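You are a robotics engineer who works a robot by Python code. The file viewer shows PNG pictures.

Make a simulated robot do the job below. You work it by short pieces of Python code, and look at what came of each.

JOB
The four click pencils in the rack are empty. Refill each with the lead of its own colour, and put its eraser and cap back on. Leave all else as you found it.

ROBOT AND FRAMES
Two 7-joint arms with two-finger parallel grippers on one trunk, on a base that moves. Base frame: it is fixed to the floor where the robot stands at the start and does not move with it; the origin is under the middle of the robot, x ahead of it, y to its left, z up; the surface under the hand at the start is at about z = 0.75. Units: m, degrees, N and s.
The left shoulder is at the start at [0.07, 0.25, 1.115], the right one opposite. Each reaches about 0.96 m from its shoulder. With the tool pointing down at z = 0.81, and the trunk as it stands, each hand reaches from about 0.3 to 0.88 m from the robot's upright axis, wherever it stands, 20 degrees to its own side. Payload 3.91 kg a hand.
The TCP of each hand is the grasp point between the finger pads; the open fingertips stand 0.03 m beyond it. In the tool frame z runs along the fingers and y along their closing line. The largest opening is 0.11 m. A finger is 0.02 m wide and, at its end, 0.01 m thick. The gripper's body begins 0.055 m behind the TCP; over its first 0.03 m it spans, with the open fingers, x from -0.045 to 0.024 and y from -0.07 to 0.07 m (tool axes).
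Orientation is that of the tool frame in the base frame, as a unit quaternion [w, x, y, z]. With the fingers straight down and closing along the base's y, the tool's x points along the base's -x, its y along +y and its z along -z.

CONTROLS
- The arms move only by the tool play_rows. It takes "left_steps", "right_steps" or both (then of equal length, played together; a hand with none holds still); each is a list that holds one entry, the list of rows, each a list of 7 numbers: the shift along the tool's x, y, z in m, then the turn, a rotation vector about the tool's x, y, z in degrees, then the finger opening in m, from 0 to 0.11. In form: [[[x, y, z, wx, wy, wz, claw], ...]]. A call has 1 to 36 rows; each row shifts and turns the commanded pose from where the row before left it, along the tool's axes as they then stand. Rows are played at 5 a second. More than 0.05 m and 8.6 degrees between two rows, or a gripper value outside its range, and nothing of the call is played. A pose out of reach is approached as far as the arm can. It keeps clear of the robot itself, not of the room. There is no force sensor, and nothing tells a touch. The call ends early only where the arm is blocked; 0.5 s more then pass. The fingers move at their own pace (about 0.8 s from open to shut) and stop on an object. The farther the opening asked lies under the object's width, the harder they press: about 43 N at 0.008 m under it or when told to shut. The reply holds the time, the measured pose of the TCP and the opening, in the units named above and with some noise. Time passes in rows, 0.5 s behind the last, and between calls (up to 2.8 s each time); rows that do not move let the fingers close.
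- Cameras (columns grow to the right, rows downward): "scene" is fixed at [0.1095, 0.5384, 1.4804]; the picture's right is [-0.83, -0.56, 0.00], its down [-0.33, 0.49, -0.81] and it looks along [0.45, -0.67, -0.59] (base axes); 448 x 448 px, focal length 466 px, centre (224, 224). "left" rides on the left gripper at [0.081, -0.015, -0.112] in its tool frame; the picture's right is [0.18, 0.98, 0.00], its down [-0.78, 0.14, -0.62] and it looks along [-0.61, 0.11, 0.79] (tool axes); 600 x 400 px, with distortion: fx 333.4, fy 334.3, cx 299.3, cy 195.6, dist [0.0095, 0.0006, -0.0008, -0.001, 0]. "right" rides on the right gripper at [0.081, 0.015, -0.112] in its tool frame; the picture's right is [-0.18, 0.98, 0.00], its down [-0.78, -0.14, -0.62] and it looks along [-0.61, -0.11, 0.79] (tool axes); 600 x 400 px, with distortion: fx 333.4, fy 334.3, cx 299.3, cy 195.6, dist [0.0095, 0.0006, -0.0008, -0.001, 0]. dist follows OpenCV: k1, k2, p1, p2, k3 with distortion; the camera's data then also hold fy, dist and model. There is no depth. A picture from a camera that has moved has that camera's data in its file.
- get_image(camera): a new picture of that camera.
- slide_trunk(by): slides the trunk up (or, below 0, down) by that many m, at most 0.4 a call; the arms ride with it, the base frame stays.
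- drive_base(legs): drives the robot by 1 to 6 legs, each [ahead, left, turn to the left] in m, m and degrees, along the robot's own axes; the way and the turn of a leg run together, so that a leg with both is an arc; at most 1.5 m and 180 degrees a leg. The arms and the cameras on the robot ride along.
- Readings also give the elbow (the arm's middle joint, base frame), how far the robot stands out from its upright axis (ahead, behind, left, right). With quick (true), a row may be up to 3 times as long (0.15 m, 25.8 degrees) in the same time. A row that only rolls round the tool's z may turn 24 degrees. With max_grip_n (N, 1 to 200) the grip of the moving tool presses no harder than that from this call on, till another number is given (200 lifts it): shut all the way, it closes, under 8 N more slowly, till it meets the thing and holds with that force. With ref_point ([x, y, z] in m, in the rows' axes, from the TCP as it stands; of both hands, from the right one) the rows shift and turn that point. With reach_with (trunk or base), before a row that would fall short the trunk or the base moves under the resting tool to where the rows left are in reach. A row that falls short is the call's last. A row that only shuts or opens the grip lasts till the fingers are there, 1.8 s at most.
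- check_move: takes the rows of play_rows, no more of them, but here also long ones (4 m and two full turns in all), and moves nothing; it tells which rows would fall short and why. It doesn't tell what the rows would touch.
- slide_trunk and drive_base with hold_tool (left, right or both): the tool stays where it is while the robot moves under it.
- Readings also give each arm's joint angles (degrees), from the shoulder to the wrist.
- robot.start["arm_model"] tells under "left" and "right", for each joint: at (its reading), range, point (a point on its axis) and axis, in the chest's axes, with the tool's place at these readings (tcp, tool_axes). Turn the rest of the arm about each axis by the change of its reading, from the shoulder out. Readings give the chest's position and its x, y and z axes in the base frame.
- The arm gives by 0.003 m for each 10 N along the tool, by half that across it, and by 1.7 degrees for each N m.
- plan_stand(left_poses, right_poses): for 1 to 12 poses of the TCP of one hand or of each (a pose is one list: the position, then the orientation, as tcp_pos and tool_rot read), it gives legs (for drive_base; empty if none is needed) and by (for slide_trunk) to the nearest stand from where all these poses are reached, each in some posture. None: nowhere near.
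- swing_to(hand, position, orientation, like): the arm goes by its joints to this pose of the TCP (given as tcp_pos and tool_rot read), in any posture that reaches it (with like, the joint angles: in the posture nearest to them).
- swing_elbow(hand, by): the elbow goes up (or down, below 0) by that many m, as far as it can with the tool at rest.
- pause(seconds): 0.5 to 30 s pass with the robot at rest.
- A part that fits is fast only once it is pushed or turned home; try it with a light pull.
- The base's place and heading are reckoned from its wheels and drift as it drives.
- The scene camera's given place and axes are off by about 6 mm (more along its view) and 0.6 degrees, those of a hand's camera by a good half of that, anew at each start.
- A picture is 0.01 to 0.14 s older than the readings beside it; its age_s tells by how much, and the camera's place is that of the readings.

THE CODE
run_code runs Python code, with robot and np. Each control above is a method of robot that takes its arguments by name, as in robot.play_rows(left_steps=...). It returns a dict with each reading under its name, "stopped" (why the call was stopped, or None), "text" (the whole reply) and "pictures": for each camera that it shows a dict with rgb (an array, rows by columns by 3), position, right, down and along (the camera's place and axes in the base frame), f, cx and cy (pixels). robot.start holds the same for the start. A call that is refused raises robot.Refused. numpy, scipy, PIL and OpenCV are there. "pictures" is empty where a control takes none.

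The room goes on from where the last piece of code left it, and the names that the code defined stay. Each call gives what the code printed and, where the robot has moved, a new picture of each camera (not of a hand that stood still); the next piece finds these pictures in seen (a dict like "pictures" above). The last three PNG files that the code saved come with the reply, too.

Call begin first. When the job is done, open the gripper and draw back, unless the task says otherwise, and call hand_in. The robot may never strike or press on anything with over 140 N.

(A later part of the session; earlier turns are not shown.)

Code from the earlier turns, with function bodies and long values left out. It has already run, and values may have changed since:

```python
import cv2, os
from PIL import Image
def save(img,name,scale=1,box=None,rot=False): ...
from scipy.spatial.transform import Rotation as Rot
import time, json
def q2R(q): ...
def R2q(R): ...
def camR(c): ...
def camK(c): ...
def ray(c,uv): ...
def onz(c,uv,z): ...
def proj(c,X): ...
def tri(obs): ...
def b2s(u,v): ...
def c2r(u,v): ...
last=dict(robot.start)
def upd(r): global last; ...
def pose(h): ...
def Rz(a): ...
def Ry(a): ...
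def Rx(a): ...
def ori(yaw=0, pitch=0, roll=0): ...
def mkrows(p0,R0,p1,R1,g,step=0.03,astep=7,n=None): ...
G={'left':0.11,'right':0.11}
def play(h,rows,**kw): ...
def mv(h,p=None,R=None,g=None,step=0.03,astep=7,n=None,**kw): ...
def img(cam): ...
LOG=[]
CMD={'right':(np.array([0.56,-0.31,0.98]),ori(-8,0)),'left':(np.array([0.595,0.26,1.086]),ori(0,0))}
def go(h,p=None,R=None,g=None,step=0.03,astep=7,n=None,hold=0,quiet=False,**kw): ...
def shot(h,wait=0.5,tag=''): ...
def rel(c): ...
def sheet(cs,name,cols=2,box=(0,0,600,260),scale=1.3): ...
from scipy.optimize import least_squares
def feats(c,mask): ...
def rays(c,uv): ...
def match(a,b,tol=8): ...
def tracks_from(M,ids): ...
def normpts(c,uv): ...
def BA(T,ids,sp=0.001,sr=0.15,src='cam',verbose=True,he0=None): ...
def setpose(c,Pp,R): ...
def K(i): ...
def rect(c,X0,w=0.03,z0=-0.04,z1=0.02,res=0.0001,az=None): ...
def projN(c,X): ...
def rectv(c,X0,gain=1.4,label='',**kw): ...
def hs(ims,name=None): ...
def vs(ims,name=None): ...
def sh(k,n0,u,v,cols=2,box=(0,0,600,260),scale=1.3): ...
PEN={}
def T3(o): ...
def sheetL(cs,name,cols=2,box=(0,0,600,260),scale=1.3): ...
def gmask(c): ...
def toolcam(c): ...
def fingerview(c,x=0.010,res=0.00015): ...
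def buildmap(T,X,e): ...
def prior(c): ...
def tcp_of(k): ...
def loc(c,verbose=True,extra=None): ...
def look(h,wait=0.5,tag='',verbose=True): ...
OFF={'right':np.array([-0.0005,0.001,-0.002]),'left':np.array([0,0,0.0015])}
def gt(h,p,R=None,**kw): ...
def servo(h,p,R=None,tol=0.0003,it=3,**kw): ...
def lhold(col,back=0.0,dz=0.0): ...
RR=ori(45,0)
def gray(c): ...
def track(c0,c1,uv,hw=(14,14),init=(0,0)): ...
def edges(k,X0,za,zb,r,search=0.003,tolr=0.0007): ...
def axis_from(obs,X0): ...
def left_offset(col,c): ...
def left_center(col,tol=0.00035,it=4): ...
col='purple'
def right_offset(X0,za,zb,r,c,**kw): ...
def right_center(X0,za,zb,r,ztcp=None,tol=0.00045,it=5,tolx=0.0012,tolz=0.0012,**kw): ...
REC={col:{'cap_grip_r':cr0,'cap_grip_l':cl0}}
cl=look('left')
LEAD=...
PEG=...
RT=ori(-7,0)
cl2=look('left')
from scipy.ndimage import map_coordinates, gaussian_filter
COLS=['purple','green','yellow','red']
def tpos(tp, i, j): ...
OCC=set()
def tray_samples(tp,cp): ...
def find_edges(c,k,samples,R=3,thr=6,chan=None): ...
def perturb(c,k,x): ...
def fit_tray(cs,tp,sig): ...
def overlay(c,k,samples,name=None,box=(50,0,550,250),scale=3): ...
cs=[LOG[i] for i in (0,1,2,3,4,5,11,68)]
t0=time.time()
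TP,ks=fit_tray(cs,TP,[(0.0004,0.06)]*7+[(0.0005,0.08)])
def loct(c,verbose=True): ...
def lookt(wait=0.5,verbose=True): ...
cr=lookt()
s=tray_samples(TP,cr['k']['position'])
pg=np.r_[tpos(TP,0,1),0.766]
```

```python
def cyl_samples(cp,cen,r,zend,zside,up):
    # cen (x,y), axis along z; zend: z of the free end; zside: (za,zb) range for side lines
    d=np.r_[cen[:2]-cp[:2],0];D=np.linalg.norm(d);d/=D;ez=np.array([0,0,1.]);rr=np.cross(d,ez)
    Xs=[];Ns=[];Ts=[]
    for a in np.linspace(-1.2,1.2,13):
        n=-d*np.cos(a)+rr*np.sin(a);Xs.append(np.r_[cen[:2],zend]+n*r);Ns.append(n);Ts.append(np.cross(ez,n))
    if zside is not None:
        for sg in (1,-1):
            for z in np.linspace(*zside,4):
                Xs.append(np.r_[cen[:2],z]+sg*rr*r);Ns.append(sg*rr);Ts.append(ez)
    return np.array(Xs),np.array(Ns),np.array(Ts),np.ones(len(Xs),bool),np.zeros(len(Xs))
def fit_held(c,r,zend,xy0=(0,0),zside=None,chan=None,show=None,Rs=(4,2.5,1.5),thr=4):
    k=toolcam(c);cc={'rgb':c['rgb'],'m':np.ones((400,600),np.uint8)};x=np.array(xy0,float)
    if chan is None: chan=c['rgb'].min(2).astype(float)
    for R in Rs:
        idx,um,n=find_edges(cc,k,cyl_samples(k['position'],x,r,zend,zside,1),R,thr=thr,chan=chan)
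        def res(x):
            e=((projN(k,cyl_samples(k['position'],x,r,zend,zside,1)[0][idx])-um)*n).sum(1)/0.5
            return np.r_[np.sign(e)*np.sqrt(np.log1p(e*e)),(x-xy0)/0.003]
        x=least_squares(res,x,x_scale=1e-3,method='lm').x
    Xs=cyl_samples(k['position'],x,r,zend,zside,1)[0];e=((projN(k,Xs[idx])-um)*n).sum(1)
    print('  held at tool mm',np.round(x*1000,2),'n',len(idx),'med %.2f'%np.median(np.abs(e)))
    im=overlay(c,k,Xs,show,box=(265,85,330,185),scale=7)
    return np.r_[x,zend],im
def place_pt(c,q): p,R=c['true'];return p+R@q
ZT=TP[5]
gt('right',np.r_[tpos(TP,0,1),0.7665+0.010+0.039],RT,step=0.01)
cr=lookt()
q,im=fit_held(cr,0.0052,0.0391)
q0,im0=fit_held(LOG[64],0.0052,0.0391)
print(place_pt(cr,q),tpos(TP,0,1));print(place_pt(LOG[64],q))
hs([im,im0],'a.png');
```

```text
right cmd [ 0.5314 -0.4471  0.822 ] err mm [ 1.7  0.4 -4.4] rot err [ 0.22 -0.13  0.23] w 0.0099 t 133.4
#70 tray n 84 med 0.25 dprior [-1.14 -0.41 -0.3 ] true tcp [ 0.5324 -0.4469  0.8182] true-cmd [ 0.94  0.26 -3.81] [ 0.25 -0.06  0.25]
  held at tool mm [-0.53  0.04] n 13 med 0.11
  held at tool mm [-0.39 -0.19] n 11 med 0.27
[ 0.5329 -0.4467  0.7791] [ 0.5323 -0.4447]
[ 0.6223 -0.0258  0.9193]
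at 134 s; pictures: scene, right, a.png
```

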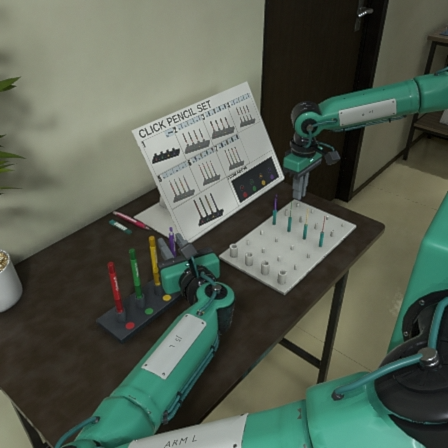

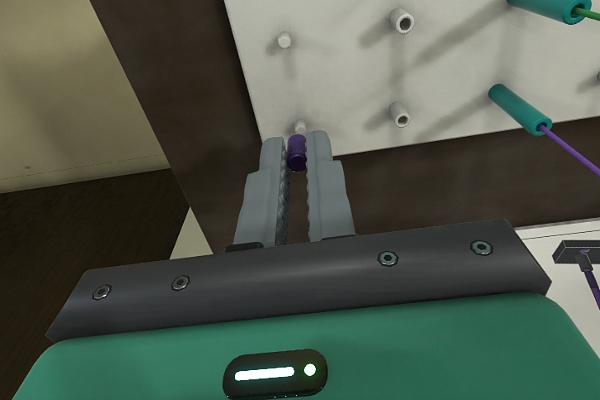

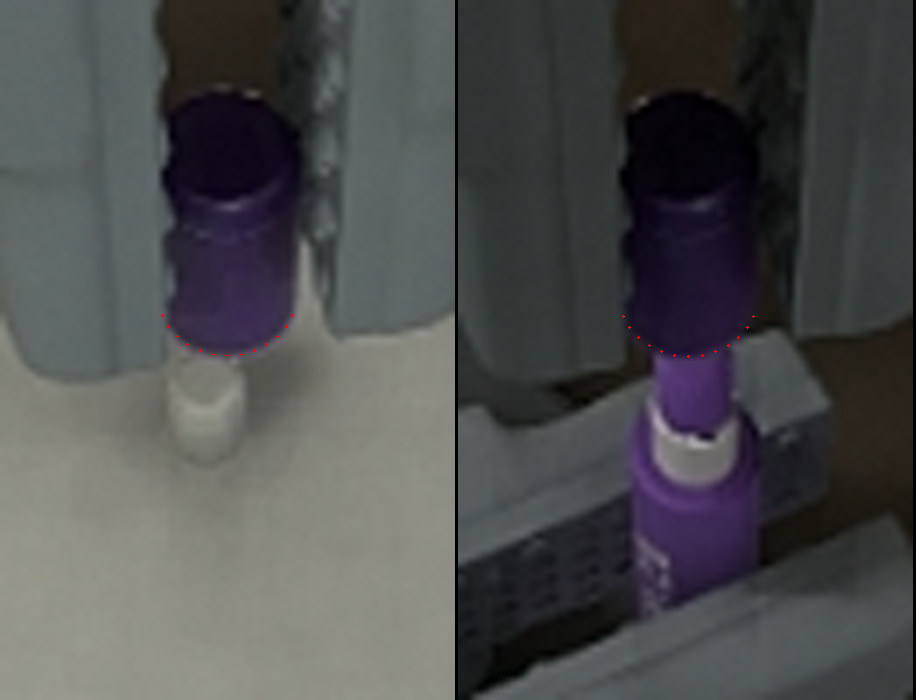

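```python
def servo_pt(q,target,tol=0.00035,tolz=0.0012,it=10,lookf=None,gain=0.7,c=None,first=1.0):
    lookf=lookf or lookt;target=np.array(target,float)
    for i in range(it+1):
        if c is None or i>0: c=lookf(verbose=False)
        e=target-place_pt(c,q)
        print('   #%d err mm'%c['id'],np.round(-e*1000,2),'off',np.round((c['true'][0]-c['cmd'][0])*1000,1))
        if np.linalg.norm(e[:2])<tol and abs(e[2])<tolz: return c,True
        if i==it: break
        g=np.where(np.abs(e)>0.003,0.9,gain)
        if abs(e[2])<tolz*0.6: g[2]=0
        go('right',CMD['right'][0]+g*e,quiet=True,step=0.005)
    return c,False
pg=tpos(TP,0,1)
cr,ok=servo_pt(q,np.r_[pg,0.7705],c=cr)
if ok:
    go('right',CMD['right'][0]+[0,0,-0.0065],n=5)
    cr=lookt();print(place_pt(cr,q),pg)
    q1,im=fit_held(cr,0.0052,0.0391);hs([im],'a.png')
```

```text
#70 err mm [ 0.61 -1.96  8.62] off [ 0.9  0.3 -3.8]
   #71 err mm [1.22 0.66 1.2 ] off [ 2.   1.5 -3.5]
   #72 err mm [-0.91  0.33 -0.02] off [ 0.7  1.6 -3.9]
   #73 err mm [-0.22  0.33  0.29] off [ 0.7  1.9 -3.5]
   #74 err mm [-0.21  0.28  0.24] off [ 0.6  2.  -3.6]
   #75 err mm [ 0.14 -0.2  -0.26] off [ 0.8  1.8 -4.1]
right cmd [ 0.5311 -0.4469  0.8069] err mm [ 0.2  0.5 -1.5] rot err [ 0.33 -0.25  0.23] w 0.0099 t 140.4
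#76 tray n 82 med 0.22 dprior [-0.19  0.42 -0.76] true tcp [ 0.5315 -0.4458  0.8045] true-cmd [ 0.4   1.05 -2.43] [ 0.29 -0.2   0.22]
[ 0.5322 -0.4456  0.7654] [ 0.5323 -0.4447]
  held at tool mm [-0.5   0.12] n 13 med 0.02
at 141 s; pictures: scene, right, a.png
```

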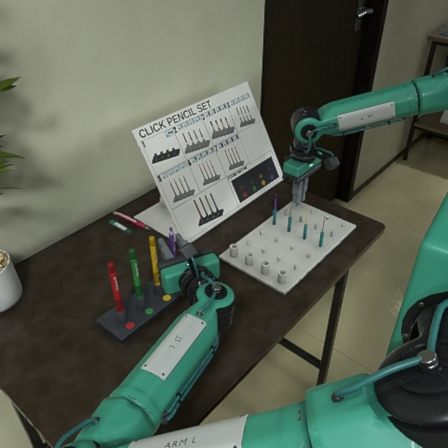

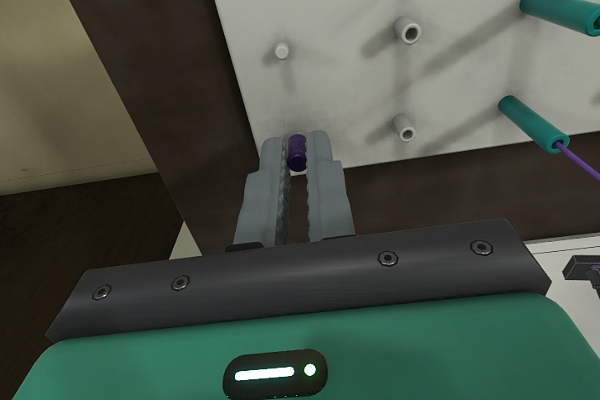

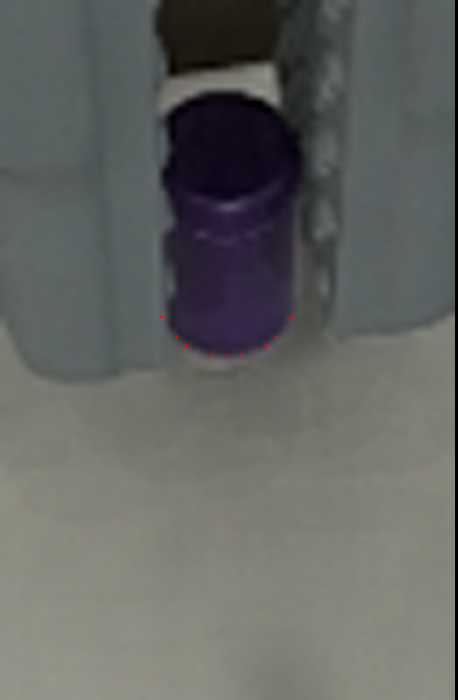

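```python
go('right',CMD['right'][0]+[0,0.0007,-0.002],n=3)
cr=lookt();print(place_pt(cr,q),pg)
q1,im=fit_held(cr,0.0052,0.0391);hs([im],'a.png');
```

```text
right cmd [ 0.5311 -0.4462  0.8049] err mm [-0.7 -0.  -3.3] rot err [ 0.22 -0.13  0.23] w 0.0099 t 141.8
#77 tray n 82 med 0.24 dprior [ 1.    1.06 -0.58] true tcp [ 0.5317 -0.4448  0.8014] true-cmd [ 0.6   1.36 -3.5 ] [ 0.22 -0.15  0.18]
[ 0.5323 -0.4447  0.7623] [ 0.5323 -0.4447]
  held at tool mm [-0.47  0.11] n 13 med 0.08
at 142 s; pictures: scene, right, a.png
```

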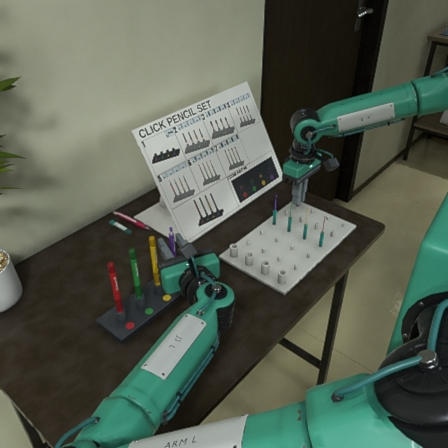

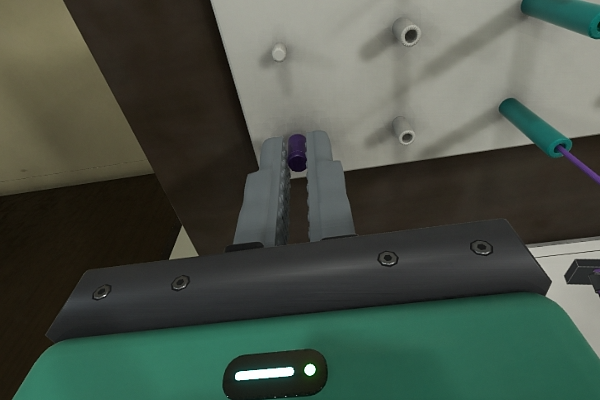

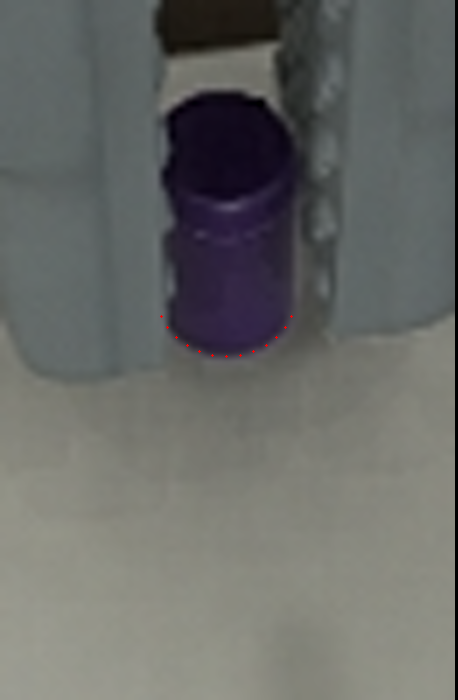

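```python
go('right',CMD['right'][0]+[0,0,-0.0035],n=3)
cr=lookt();print(place_pt(cr,q),pg)
go('right',g=0.022,hold=3)
c1=lookt()
go('right',CMD['right'][0]+[0,0,0.04],step=0.01)
c2=lookt()
OFFT=OFF['right'].copy();OFFR=np.array([-0.0009,0.0012,-0.002])
hs([rectv(c['k'],np.r_[pg,0.77],z0=-0.03,z1=0.025,res=0.0001,w=0.04,gain=1.0) for c in (cr,c1,c2)],'a.png')
def to_rack(col,z=0.975):
    p=CMD['right'][0]
    go('right',[p[0],p[1],0.975],RT,quiet=True)
    OFF['right']=OFFR.copy()
    go('right',[0.55,-0.18,0.995 if z<1 else z+0.01],ori(18,0),quiet=True)
    gt('right',np.r_[PEN[col][:2],max(z,0.985)],RR,quiet=True)
    if z<0.985: gt('right',np.r_[PEN[col][:2],z],RR,quiet=True)
G['right']=0.018
to_rack(col,0.96)
cr=look('right');cl=look('left')
hs([rectv(c['k'],PEN[col],z0=-0.035,z1=0.025,res=0.00007,w=0.04) for c in (cl,cr)],'b.png');
```

```text
right cmd [ 0.5311 -0.4462  0.8014] err mm [-0.2  1.3 -2.9] rot err [ 0.21 -0.24  0.23] w 0.0099 t 143.2
#78 tray n 80 med 0.31 dprior [ 0.4  -0.08 -0.08] true tcp [ 0.5314 -0.4451  0.7983] true-cmd [ 0.32  1.04 -3.17] [ 0.25 -0.2   0.29]
[ 0.5321 -0.445   0.7592] [ 0.5323 -0.4447]
right cmd [ 0.5311 -0.4462  0.8014] err mm [ 0.   1.3 -3.2] rot err [ 0.22 -0.13  0.23] w 0.0218 t 144.9
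#79 tray n 77 med 0.28 dprior [ 0.31 -0.08 -0.07] true tcp [ 0.5317 -0.4451  0.798 ] true-cmd [ 0.57  1.05 -3.47] [ 0.29 -0.14  0.26]
right cmd [ 0.5311 -0.4462  0.8414] err mm [-0.3 -1.1 -2.4] rot err [ 0.33 -0.25  0.23] w 0.0218 t 146.8
#80 tray n 83 med 0.19 dprior [ 0.97  0.71 -0.35] true tcp [ 0.5315 -0.4462  0.8376] true-cmd [ 0.4  -0.03 -3.86] [ 0.24 -0.11  0.29]
#81 right inl 14 / 35 dprior mm [ 0.04 -0.9  -0.13] true tcp [ 0.6208 -0.03    0.959 ] true-cmd [-2.61 -1.6  -3.  ] [0.06 0.04 0.21]
#82 left inl 86 / 124 dprior mm [ 0.23  0.16 -0.3 ] true tcp [ 0.611  -0.0202  0.8676] true-cmd [-0.99 -0.3   0.93] [-0.11  0.28 -0.  ]
at 154 s; pictures: scene, right, left, a.png, b.png
```

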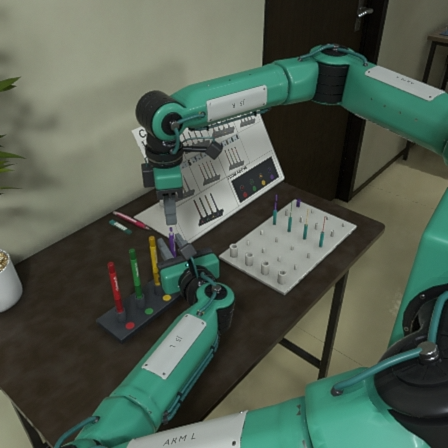

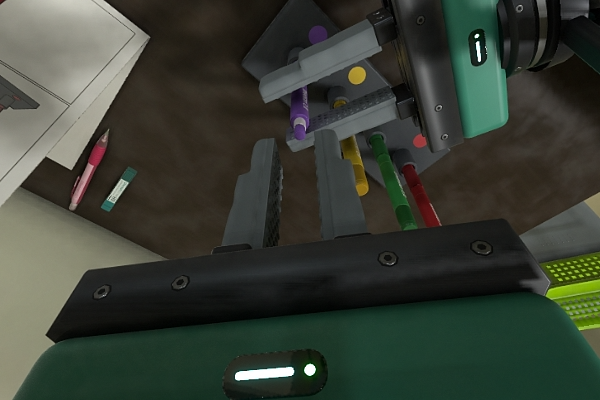

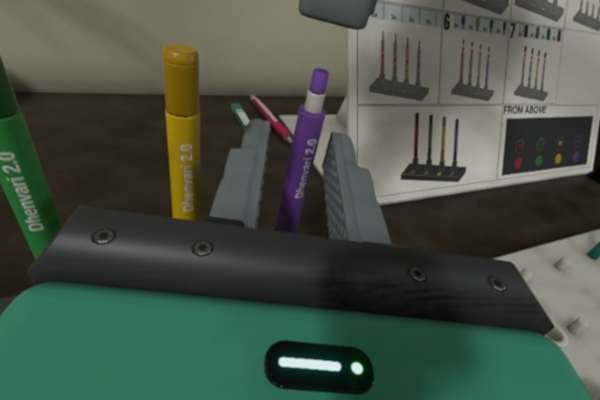

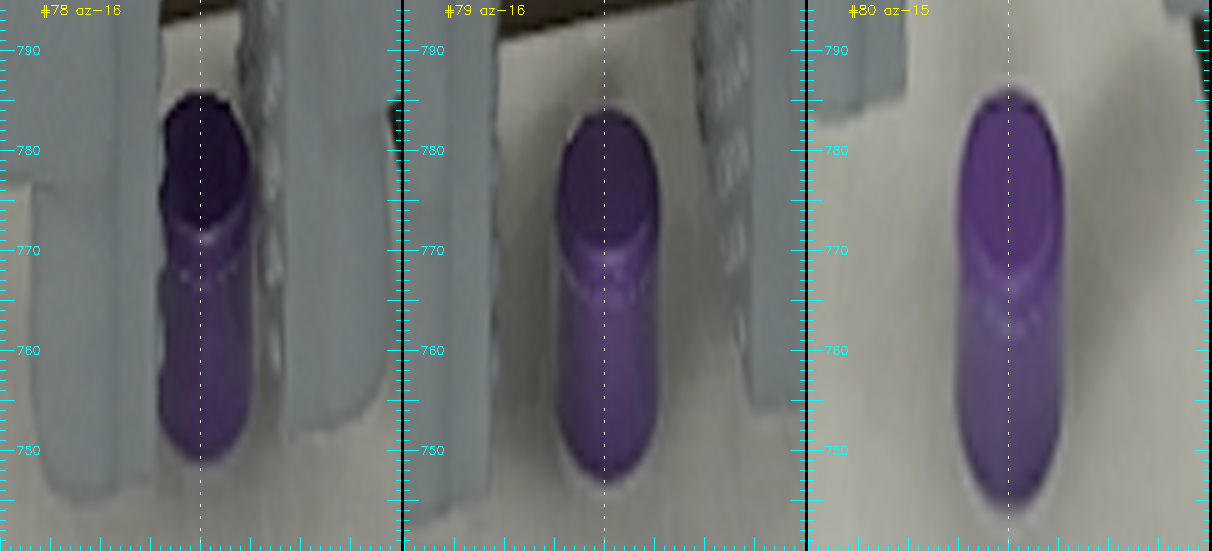

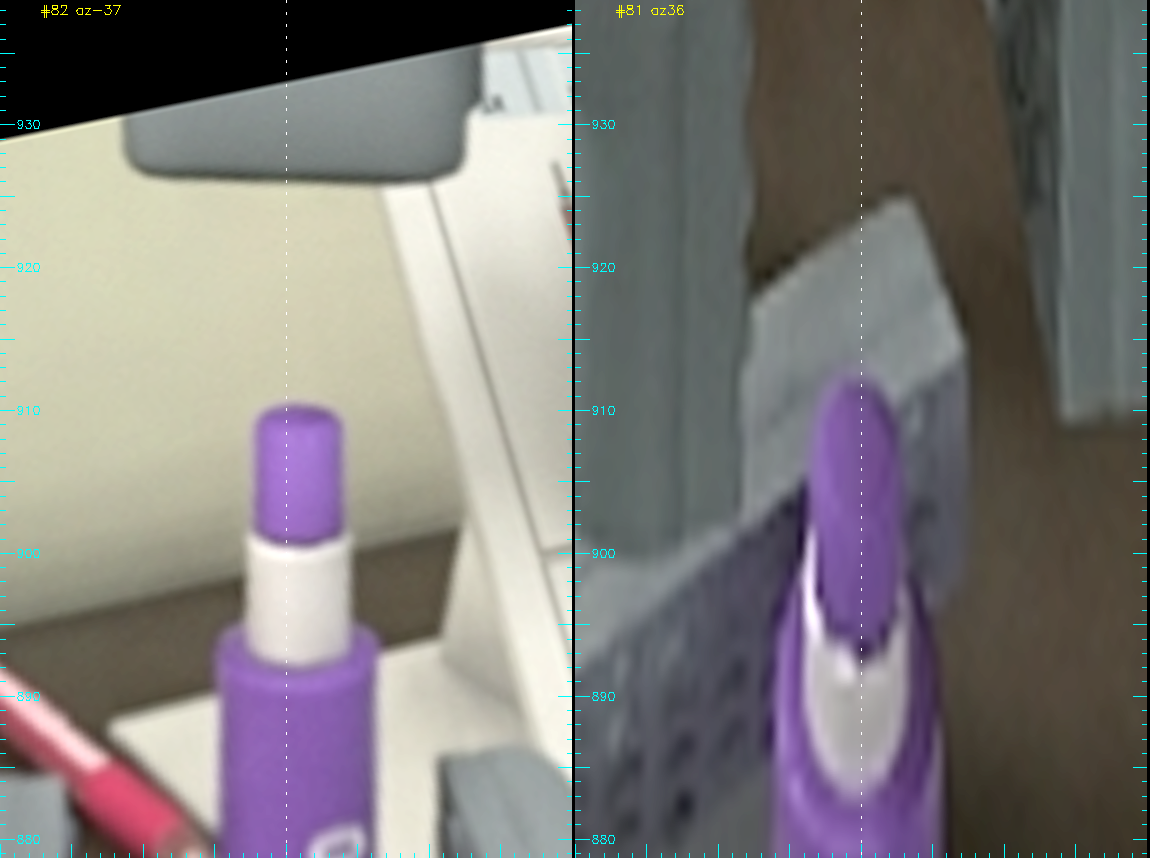

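```python
def left_hold(col):
    cl=left_center(col,tol=0.0005,it=5)
    go('left',g=0.016,hold=2,quiet=True)
    go('left',g=0.0,hold=5,max_grip_n=25,quiet=True)
    print('  left width',last['left_gripper_width'])
def pen_axis(col,cl,cr):
    a=edges(cl['k'],PEN[col],0.886,0.892,0.0056);b=edges(cr['k'],PEN[col],0.884,0.893,0.0056)
    return axis_from([(cl['k'],a),(cr['k'],b)],PEN[col])
left_hold(col)
OFF['right']=cr['true'][0]-cr['cmd'][0]
gt('right',np.r_[PEN[col][:2],0.945],RR,step=0.01)
cr=look('right');cl=look('left');ax=pen_axis(col,cl,cr);print(ax,cr['true'][1].T@(np.r_[ax,0.906]-cr['true'][0]))
OFF['right']=cr['true'][0]-cr['cmd'][0]
gt('right',np.r_[ax,0.9345],RR,step=0.004)
cr=right_center(np.r_[ax,0.9],0.884,0.893,0.0056,0.9332,tolz=0.0006,it=8)
cl=look('left')
hs([rectv(c['k'],PEN[col],z0=-0.035,z1=0.025,res=0.00007,w=0.04) for c in (cl,cr)],'b.png');
```

```text
#83 left inl 84 / 120 dprior mm [-0.07  0.11 -0.15] true tcp [ 0.6107 -0.0203  0.8678] true-cmd [-1.29 -0.4   1.13] [-0.07  0.27  0.04]
  barrel seen: u 0.87 w 11.25; in left tool mm [ 4.26  0.94 13.62]
#84 left inl 86 / 120 dprior mm [-0.32  0.68 -0.  ] true tcp [ 0.6111 -0.0207  0.8665] true-cmd [-0.42 -0.05 -0.12] [-0.11  0.32 -0.  ]
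  barrel seen: u 0.75 w 11.20; in left tool mm [ 5.51  0.65 13.05]
#85 left inl 75 / 107 dprior mm [-0.06 -0.03  0.23] true tcp [ 0.6107 -0.0201  0.8675] true-cmd [-0.41  1.18  0.9 ] [-0.13  0.29 -0.01]
  barrel seen: u 0.60 w 11.30; in left tool mm [ 4.49  0.88 13.68]
#86 left inl 87 / 120 dprior mm [-0.06  0.23  0.05] true tcp [ 0.6097 -0.0215  0.8667] true-cmd [-1.05  0.51  0.1 ] [-0.11  0.32  0.  ]
  barrel seen: u 0.75 w 11.10; in left tool mm [ 5.31 -0.72 13.88]
#87 left inl 87 / 123 dprior mm [-0.06  0.2  -0.08] true tcp [ 0.6097 -0.0215  0.8667] true-cmd [-1.2   0.18  0.08] [-0.1  0.3 -0. ]
  barrel seen: u 0.80 w 11.10; in left tool mm [ 5.32 -0.62 13.84]
  left width 0.0098
right cmd [ 0.6251 -0.0256  0.948 ] err mm [-2.   2.1 -4.7] rot err [0.11 0.04 0.28] w 0.0178 t 162.8
#88 right inl 7 / 28 dprior mm [-0.14 -0.94  0.37] true tcp [ 0.6231 -0.0245  0.9443] true-cmd [-2.02  1.1  -3.72] [0.02 0.03 0.19]
#89 left inl 89 / 115 dprior mm [-0.2   0.05 -0.08] true tcp [ 0.6094 -0.0217  0.8674] true-cmd [-1.51 -0.08  0.73] [0.16 0.12 0.02]
[ 0.6218 -0.0285] [ 0.0038 -0.002   0.0383]
right cmd [ 0.6239 -0.0296  0.9382] err mm [-1.3  2.1 -4.6] rot err [ 0.04 -0.11  0.28] w 0.0178 t 164.9
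#90 right inl 8 / 31 dprior mm [ 0.46 -0.9   0.41] true tcp [ 0.6223 -0.0277  0.934 ] true-cmd [-1.6   1.93 -4.25] [0.02 0.01 0.17]
  part seen: u -1.70 w 11.20 s 0.191; in right tool mm [ 0.58  1.37 45.47]
#91 right inl 5 / 28 dprior mm [ 0.5  -0.62  0.51] true tcp [ 0.6214 -0.028   0.934 ] true-cmd [-1.5   1.28 -3.6 ] [ 0.03 -0.04  0.21]
  part seen: u -1.30 w 11.10 s 0.175; in right tool mm [-0.1   0.56 45.5 ]
#92 right inl 6 / 26 dprior mm [ 0.09 -0.62  0.24] true tcp [ 0.6208 -0.0276  0.9338] true-cmd [-1.89  1.32 -3.13] [0.03 0.01 0.24]
  part seen: u -1.43 w 11.15 s 0.256; in right tool mm [-0.34 -0.04 45.33]
#93 right inl 4 / 27 dprior mm [-0.36 -0.56 -0.08] true tcp [ 0.6214 -0.0271  0.933 ] true-cmd [-1.45  1.65 -3.48] [0.1  0.08 0.17]
  part seen: u -0.95 w 11.00 s 0.194; in right tool mm [ 0.54 -0.47 44.47]
#94 right inl 9 / 31 dprior mm [-0.35 -0.61 -0.05] true tcp [ 0.6215 -0.0272  0.933 ] true-cmd [-1.3   2.04 -3.64] [0.09 0.06 0.17]
  part seen: u -0.80 w 11.10 s 0.202; in right tool mm [ 0.57 -0.45 44.49]
#95 right inl 10 / 30 dprior mm [-0.21 -0.57 -0.05] true tcp [ 0.6219 -0.0275  0.9331] true-cmd [-0.89  2.24 -3.71] [0.09 0.04 0.16]
  part seen: u -0.78 w 10.95 s 0.185; in right tool mm [ 0.62 -0.   44.6 ]
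#96 left inl 84 / 112 dprior mm [-0.18  0.06 -0.13] true tcp [ 0.6095 -0.0217  0.8673] true-cmd [-1.49 -0.07  0.68] [0.17 0.11 0.02]
at 170 s; pictures: scene, right, left, b.png
```

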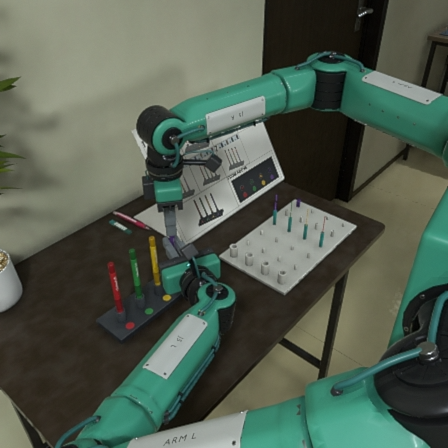

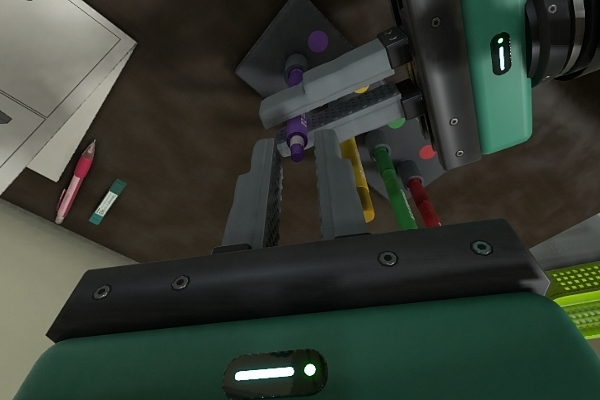

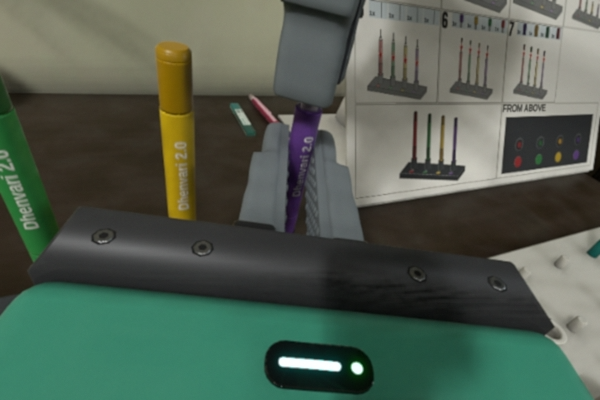

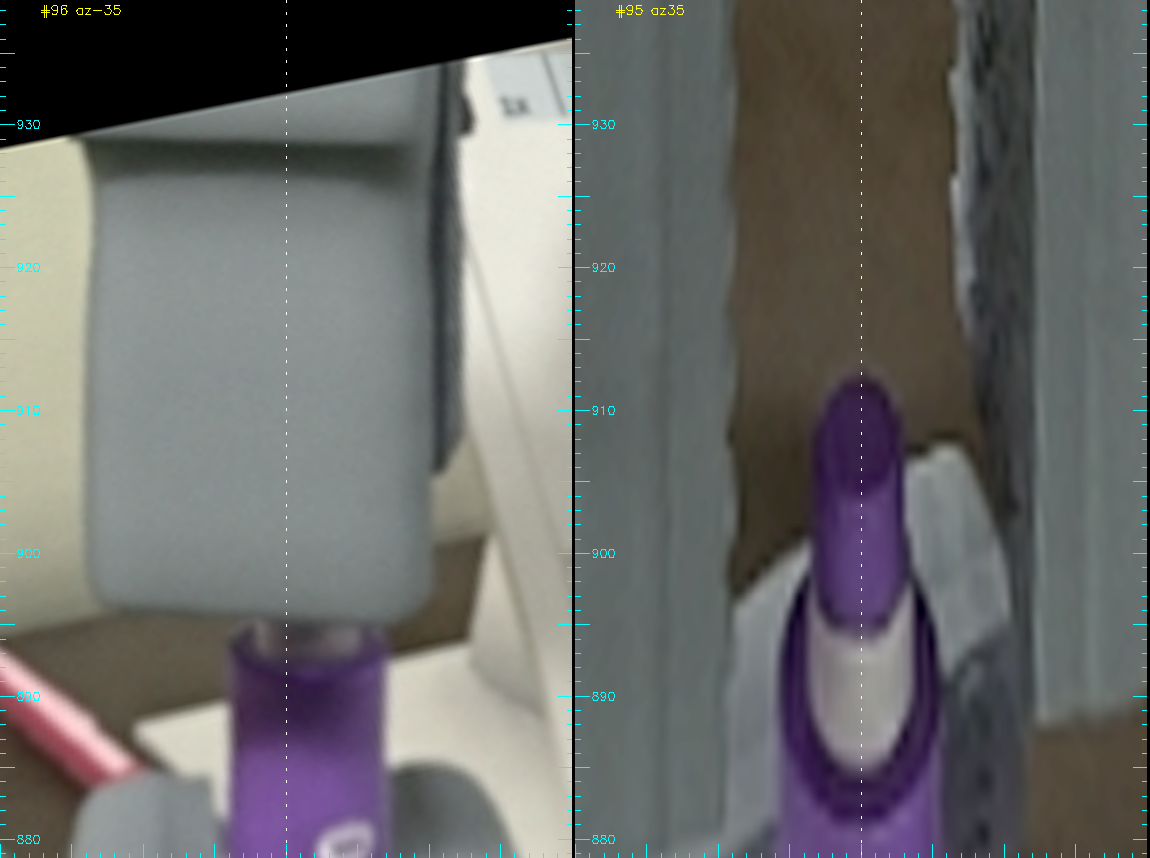

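```python
go('right',g=0.011,hold=2,quiet=True)
go('right',g=0.0,hold=5,max_grip_n=15)
cr0=look('right');cl0=look('left')
REC[col]['er_grip_r']=cr0;REC[col]['er_grip_l']=cl0
go('right',CMD['right'][0]+[0,0,0.005],n=5)
cr1=look('right');cl1=look('left')
vs([hs([rectv(c['k'],PEN[col],z0=-0.035,z1=0.015,res=0.00007,w=0.026) for c in (cl0,cl1,cr0,cr1)])],'a.png');
```

```text
right cmd [ 0.6228 -0.0298  0.9368] err mm [-2.2  0.7 -4.2] rot err [ 0.19 -0.17  0.18] w 0.0051 t 173.1
#97 right inl 8 / 30 dprior mm [-0.   -0.56  0.19] true tcp [ 0.6208 -0.0283  0.9333] true-cmd [-2.    1.53 -3.52] [ 0.26 -0.14  0.16]
#98 left inl 82 / 113 dprior mm [-0.26  0.01 -0.09] true tcp [ 0.6096 -0.022   0.8673] true-cmd [-1.35 -0.34  0.7 ] [0.25 0.13 0.  ]
right cmd [ 0.6228 -0.0298  0.9418] err mm [-2.4  1.8 -4. ] rot err [ 0.26 -0.02  0.18] w 0.0051 t 175.6
#99 right inl 8 / 32 dprior mm [ 0.23 -0.8   0.49] true tcp [ 0.6207 -0.0277  0.9379] true-cmd [-2.06  2.04 -3.86] [ 0.12 -0.11  0.17]
#100 left inl 80 / 107 dprior mm [-0.27  0.09 -0.11] true tcp [ 0.6094 -0.0217  0.8674] true-cmd [-1.56 -0.04  0.7 ] [0.17 0.09 0.02]
at 177 s; pictures: scene, right, left, a.png
```

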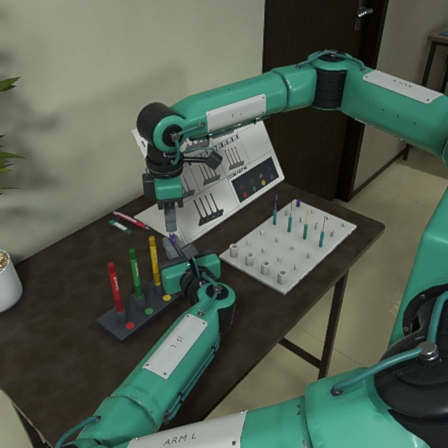

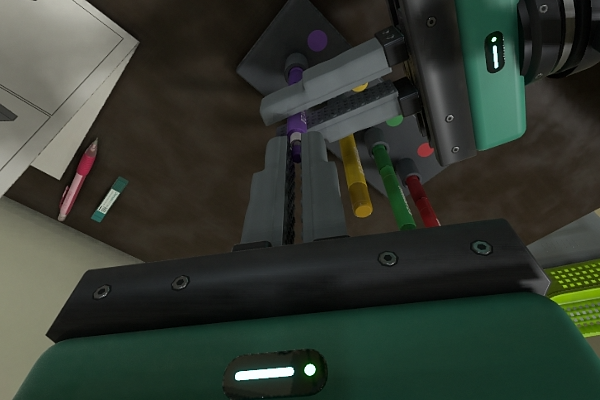

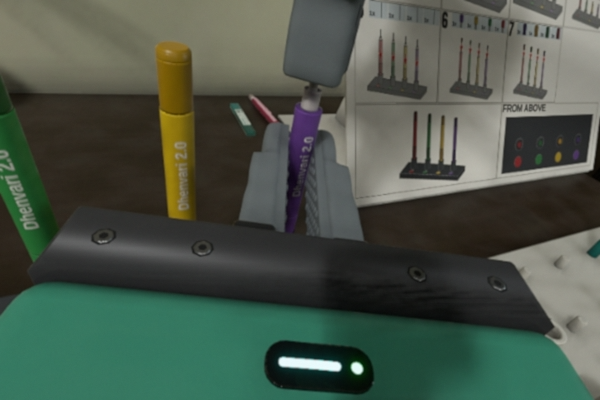

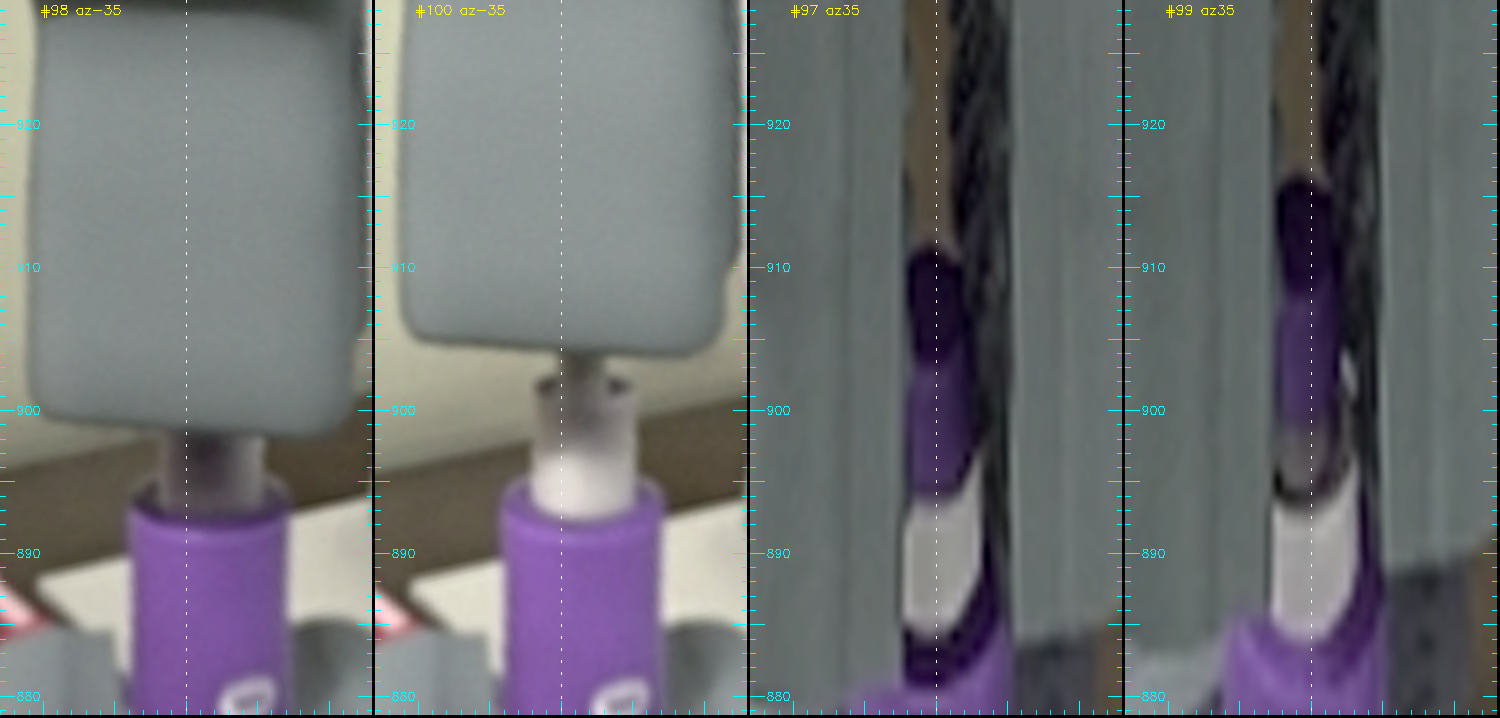

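```python
go('right',CMD['right'][0]+[0,0,0.008],n=5)
cr1=look('right');cl1=look('left')
go('right',CMD['right'][0]+[0,0,0.010],n=3)
cr2=look('right');cl2=look('left')
vs([hs([rectv(c['k'],PEN[col],z0=-0.03,z1=0.02,res=0.00006,w=0.022) for c in (cl1,cl2,cr1,cr2)])],'a.png');
```

```text
right cmd [ 0.6228 -0.0298  0.9498] err mm [-2.4  1.7 -2. ] rot err [ 0.26 -0.02  0.18] w 0.0051 t 177.9
#101 right inl 12 / 29 dprior mm [-0.12 -0.66  0.01] true tcp [ 0.6206 -0.0283  0.9472] true-cmd [-2.15  1.47 -2.6 ] [0.21 0.02 0.17]
#102 left inl 83 / 107 dprior mm [-0.24  0.12 -0.14] true tcp [ 0.6094 -0.0217  0.8673] true-cmd [-1.54 -0.    0.67] [0.17 0.11 0.02]
right cmd [ 0.6228 -0.0298  0.9598] err mm [-1.9  2.3 -0.7] rot err [ 0.26 -0.02  0.18] w 0.0051 t 179.8
#103 right inl 10 / 32 dprior mm [-0.08 -0.29  0.12] true tcp [ 0.6213 -0.0275  0.9577] true-cmd [-1.48  2.24 -2.07] [ 0.13 -0.05  0.16]
#104 left inl 92 / 121 dprior mm [-0.11  0.17 -0.21] true tcp [ 0.6095 -0.0216  0.8673] true-cmd [-1.41  0.04  0.6 ] [ 0.15  0.11 -0.  ]
at 181 s; pictures: scene, right, a.png
```

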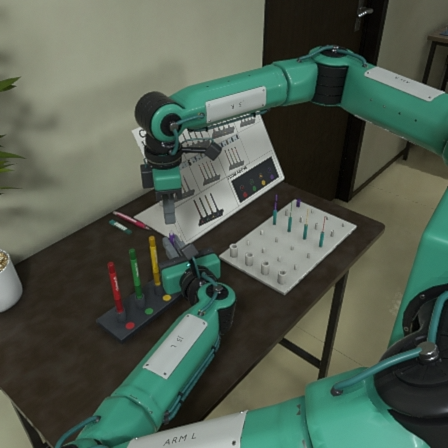

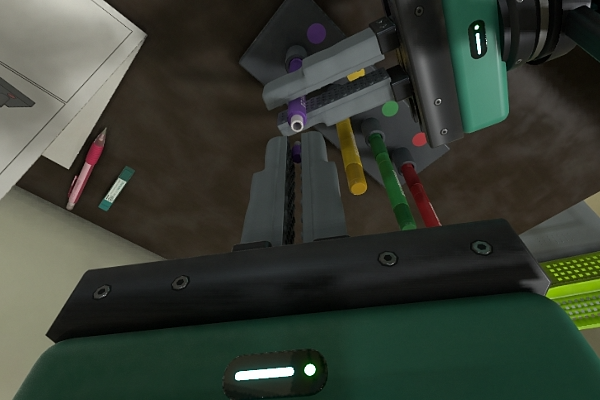

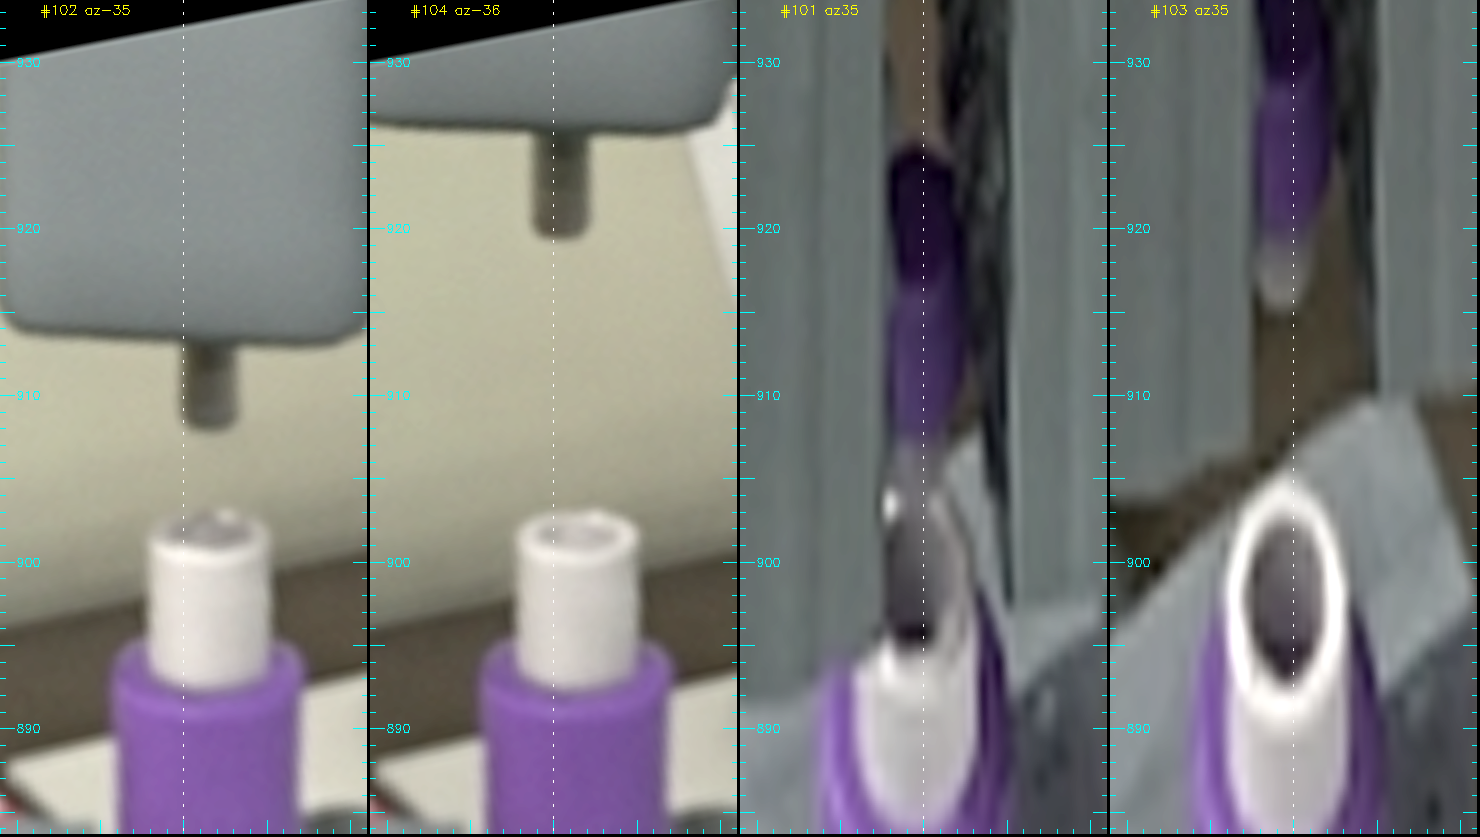

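```python
REC[col]['er_out']=(cl1,cr1,cl2,cr2)
go('left',g=0.028,hold=3,quiet=True)
def to_tray(xy,z,zsafe=0.975):
    p=CMD['right'][0]
    go('right',[p[0],p[1],max(p[2],zsafe+0.015)],RR,quiet=True)
    OFF['right']=OFFT.copy()
    go('right',[0.54,-0.20,zsafe+0.01],ori(15,0),quiet=True)
    gt('right',np.r_[xy,zsafe-0.04],RT,quiet=True)
    gt('right',np.r_[xy,z],RT,quiet=True,step=0.02)
so=tpos(TP,0,0)
to_tray(so,0.774+0.0385+0.025)
cr=lookt()
q,im=fit_held(cr,0.0017,0.0383,thr=2)
q2,im2=fit_held(cr,0.003,0.0315,chan=255.-(cr['rgb'].max(2).astype(float)-cr['rgb'].min(2))*2)
hs([im,im2],'a.png');
```

```text
#105 tray n 94 med 0.10 dprior [ 0.06 -0.4  -0.17] true tcp [ 0.5393 -0.3904  0.8394] true-cmd [ 0.8   0.81 -1.99] [-0.16  0.07  0.46]
  held at tool mm [-0.73  0.  ] n 12 med 0.12
  held at tool mm [-0.59  0.1 ] n 9 med 0.07
at 190 s; pictures: scene, right, left, a.png
```

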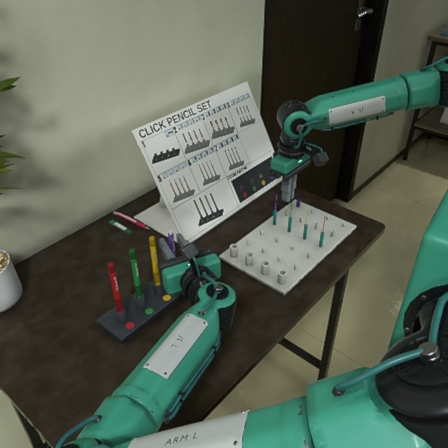

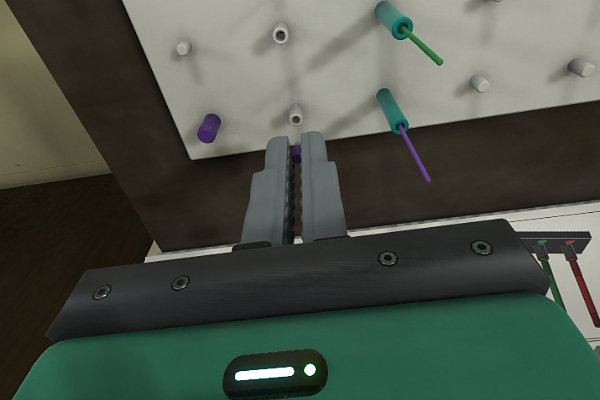

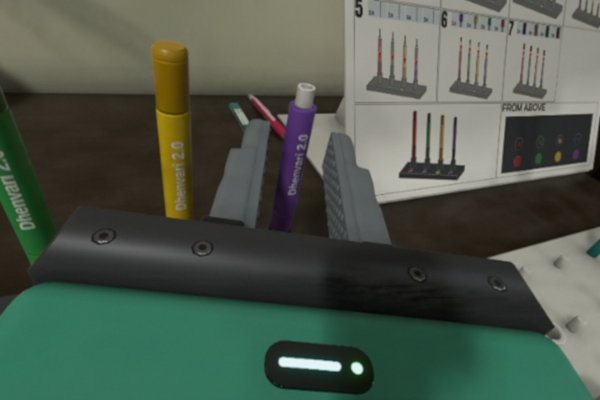

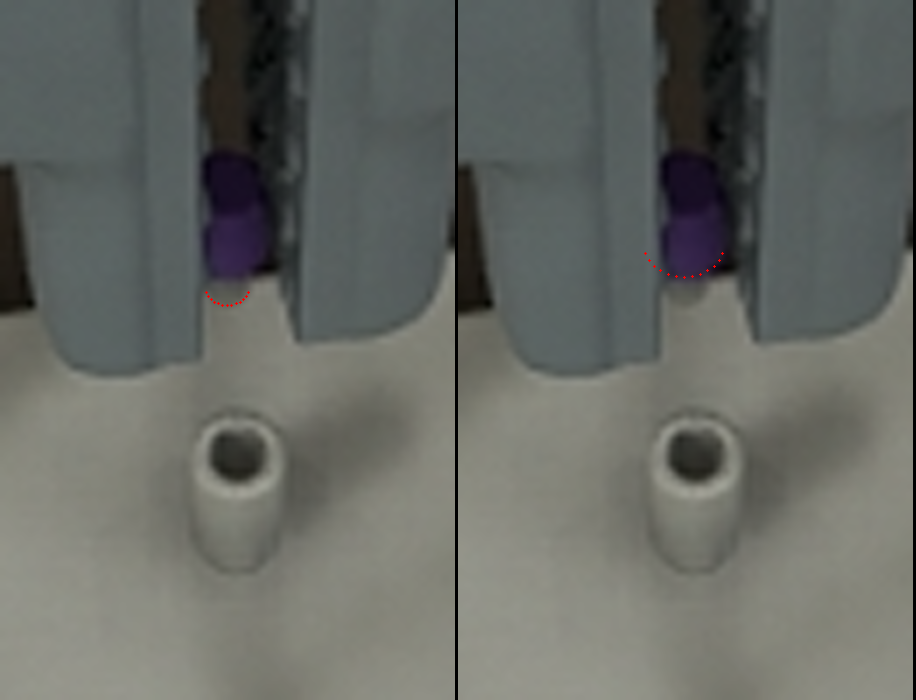

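```python
q=np.array([-0.00067,0.00003,0.0383])
cr,ok=servo_pt(q,np.r_[so,0.780],tol=0.0008,c=cr,it=4)
cr,ok=servo_pt(q,np.r_[so,0.7755],tol=0.0003,tolz=0.0008,c=cr,it=12)
def descend(q,xy,zend,c,step=0.002,lookf=None,it=8,gain=0.6,maxlag=0.0025):
    lookf=lookf or lookt
    off0=(c['true'][0]-c['cmd'][0])[2]
    for i in range(it):
        P_=place_pt(c,q);e=np.r_[xy,zend]-P_
        if e[2]>-0.0005: return c,True
        go('right',CMD['right'][0]+np.r_[gain*e[:2],max(e[2],-step)],quiet=True,n=2)
        c=lookf(verbose=False);off=(c['true'][0]-c['cmd'][0]);P_=place_pt(c,q)
        print('   #%d xy err'%c['id'],np.round((P_[:2]-xy)*1000,2),'z %.4f'%P_[2],'off',np.round(off*1000,1))
        if off[2]-off0>maxlag: print('   lagging');return c,False
    return c,False
if ok:
    c0=cr
    cr,ok=descend(q,so,0.7715,cr)
    q1,im=fit_held(cr,0.003,0.0315,chan=255.-(cr['rgb'].max(2).astype(float)-cr['rgb'].min(2))*2)
    hs([overlay(c0,c0['k'],np.r_[so,0.774][None],box=(265,85,330,185),scale=7),im],'a.png')
```

```text
#105 err mm [ 1.03  0.68 21.07] off [ 0.8  0.8 -2. ]
   #106 err mm [-0.17 -0.08  0.73] off [ 0.3  0.5 -3.4]
   #106 err mm [-0.17 -0.08  5.23] off [ 0.3  0.5 -3.4]
   #107 err mm [ 0.96 -0.71  0.1 ] off [ 1.4 -0.2 -3.8]
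   #108 err mm [0.76 0.19 0.99] off [ 1.8  0.3 -2.9]
   #109 err mm [-0.17  0.29  0.29] off [ 1.4  0.5 -2.9]
   #110 err mm [-0.88  0.57 -0.26] off [ 0.6  0.9 -3.5]
   #111 err mm [-0.17  0.28 -0.27] off [ 0.7  1.1 -3.5]
   #112 err mm [-0.13  0.23 -0.31] off [ 0.6  1.2 -3.5]
   #113 xy err [-0.35 -0.27] z 0.7732 off [ 0.3  0.9 -3.5]
   #114 xy err [-0.42  0.21] z 0.7732 off [ 0.1  1.2 -1.8]
   #115 xy err [-0.27  0.3 ] z 0.7731 off [-0.1  1.5 -0.1]
   lagging
  held at tool mm [-0.61  0.04] n 10 med 0.13
at 201 s; pictures: scene, right, left, a.png
```

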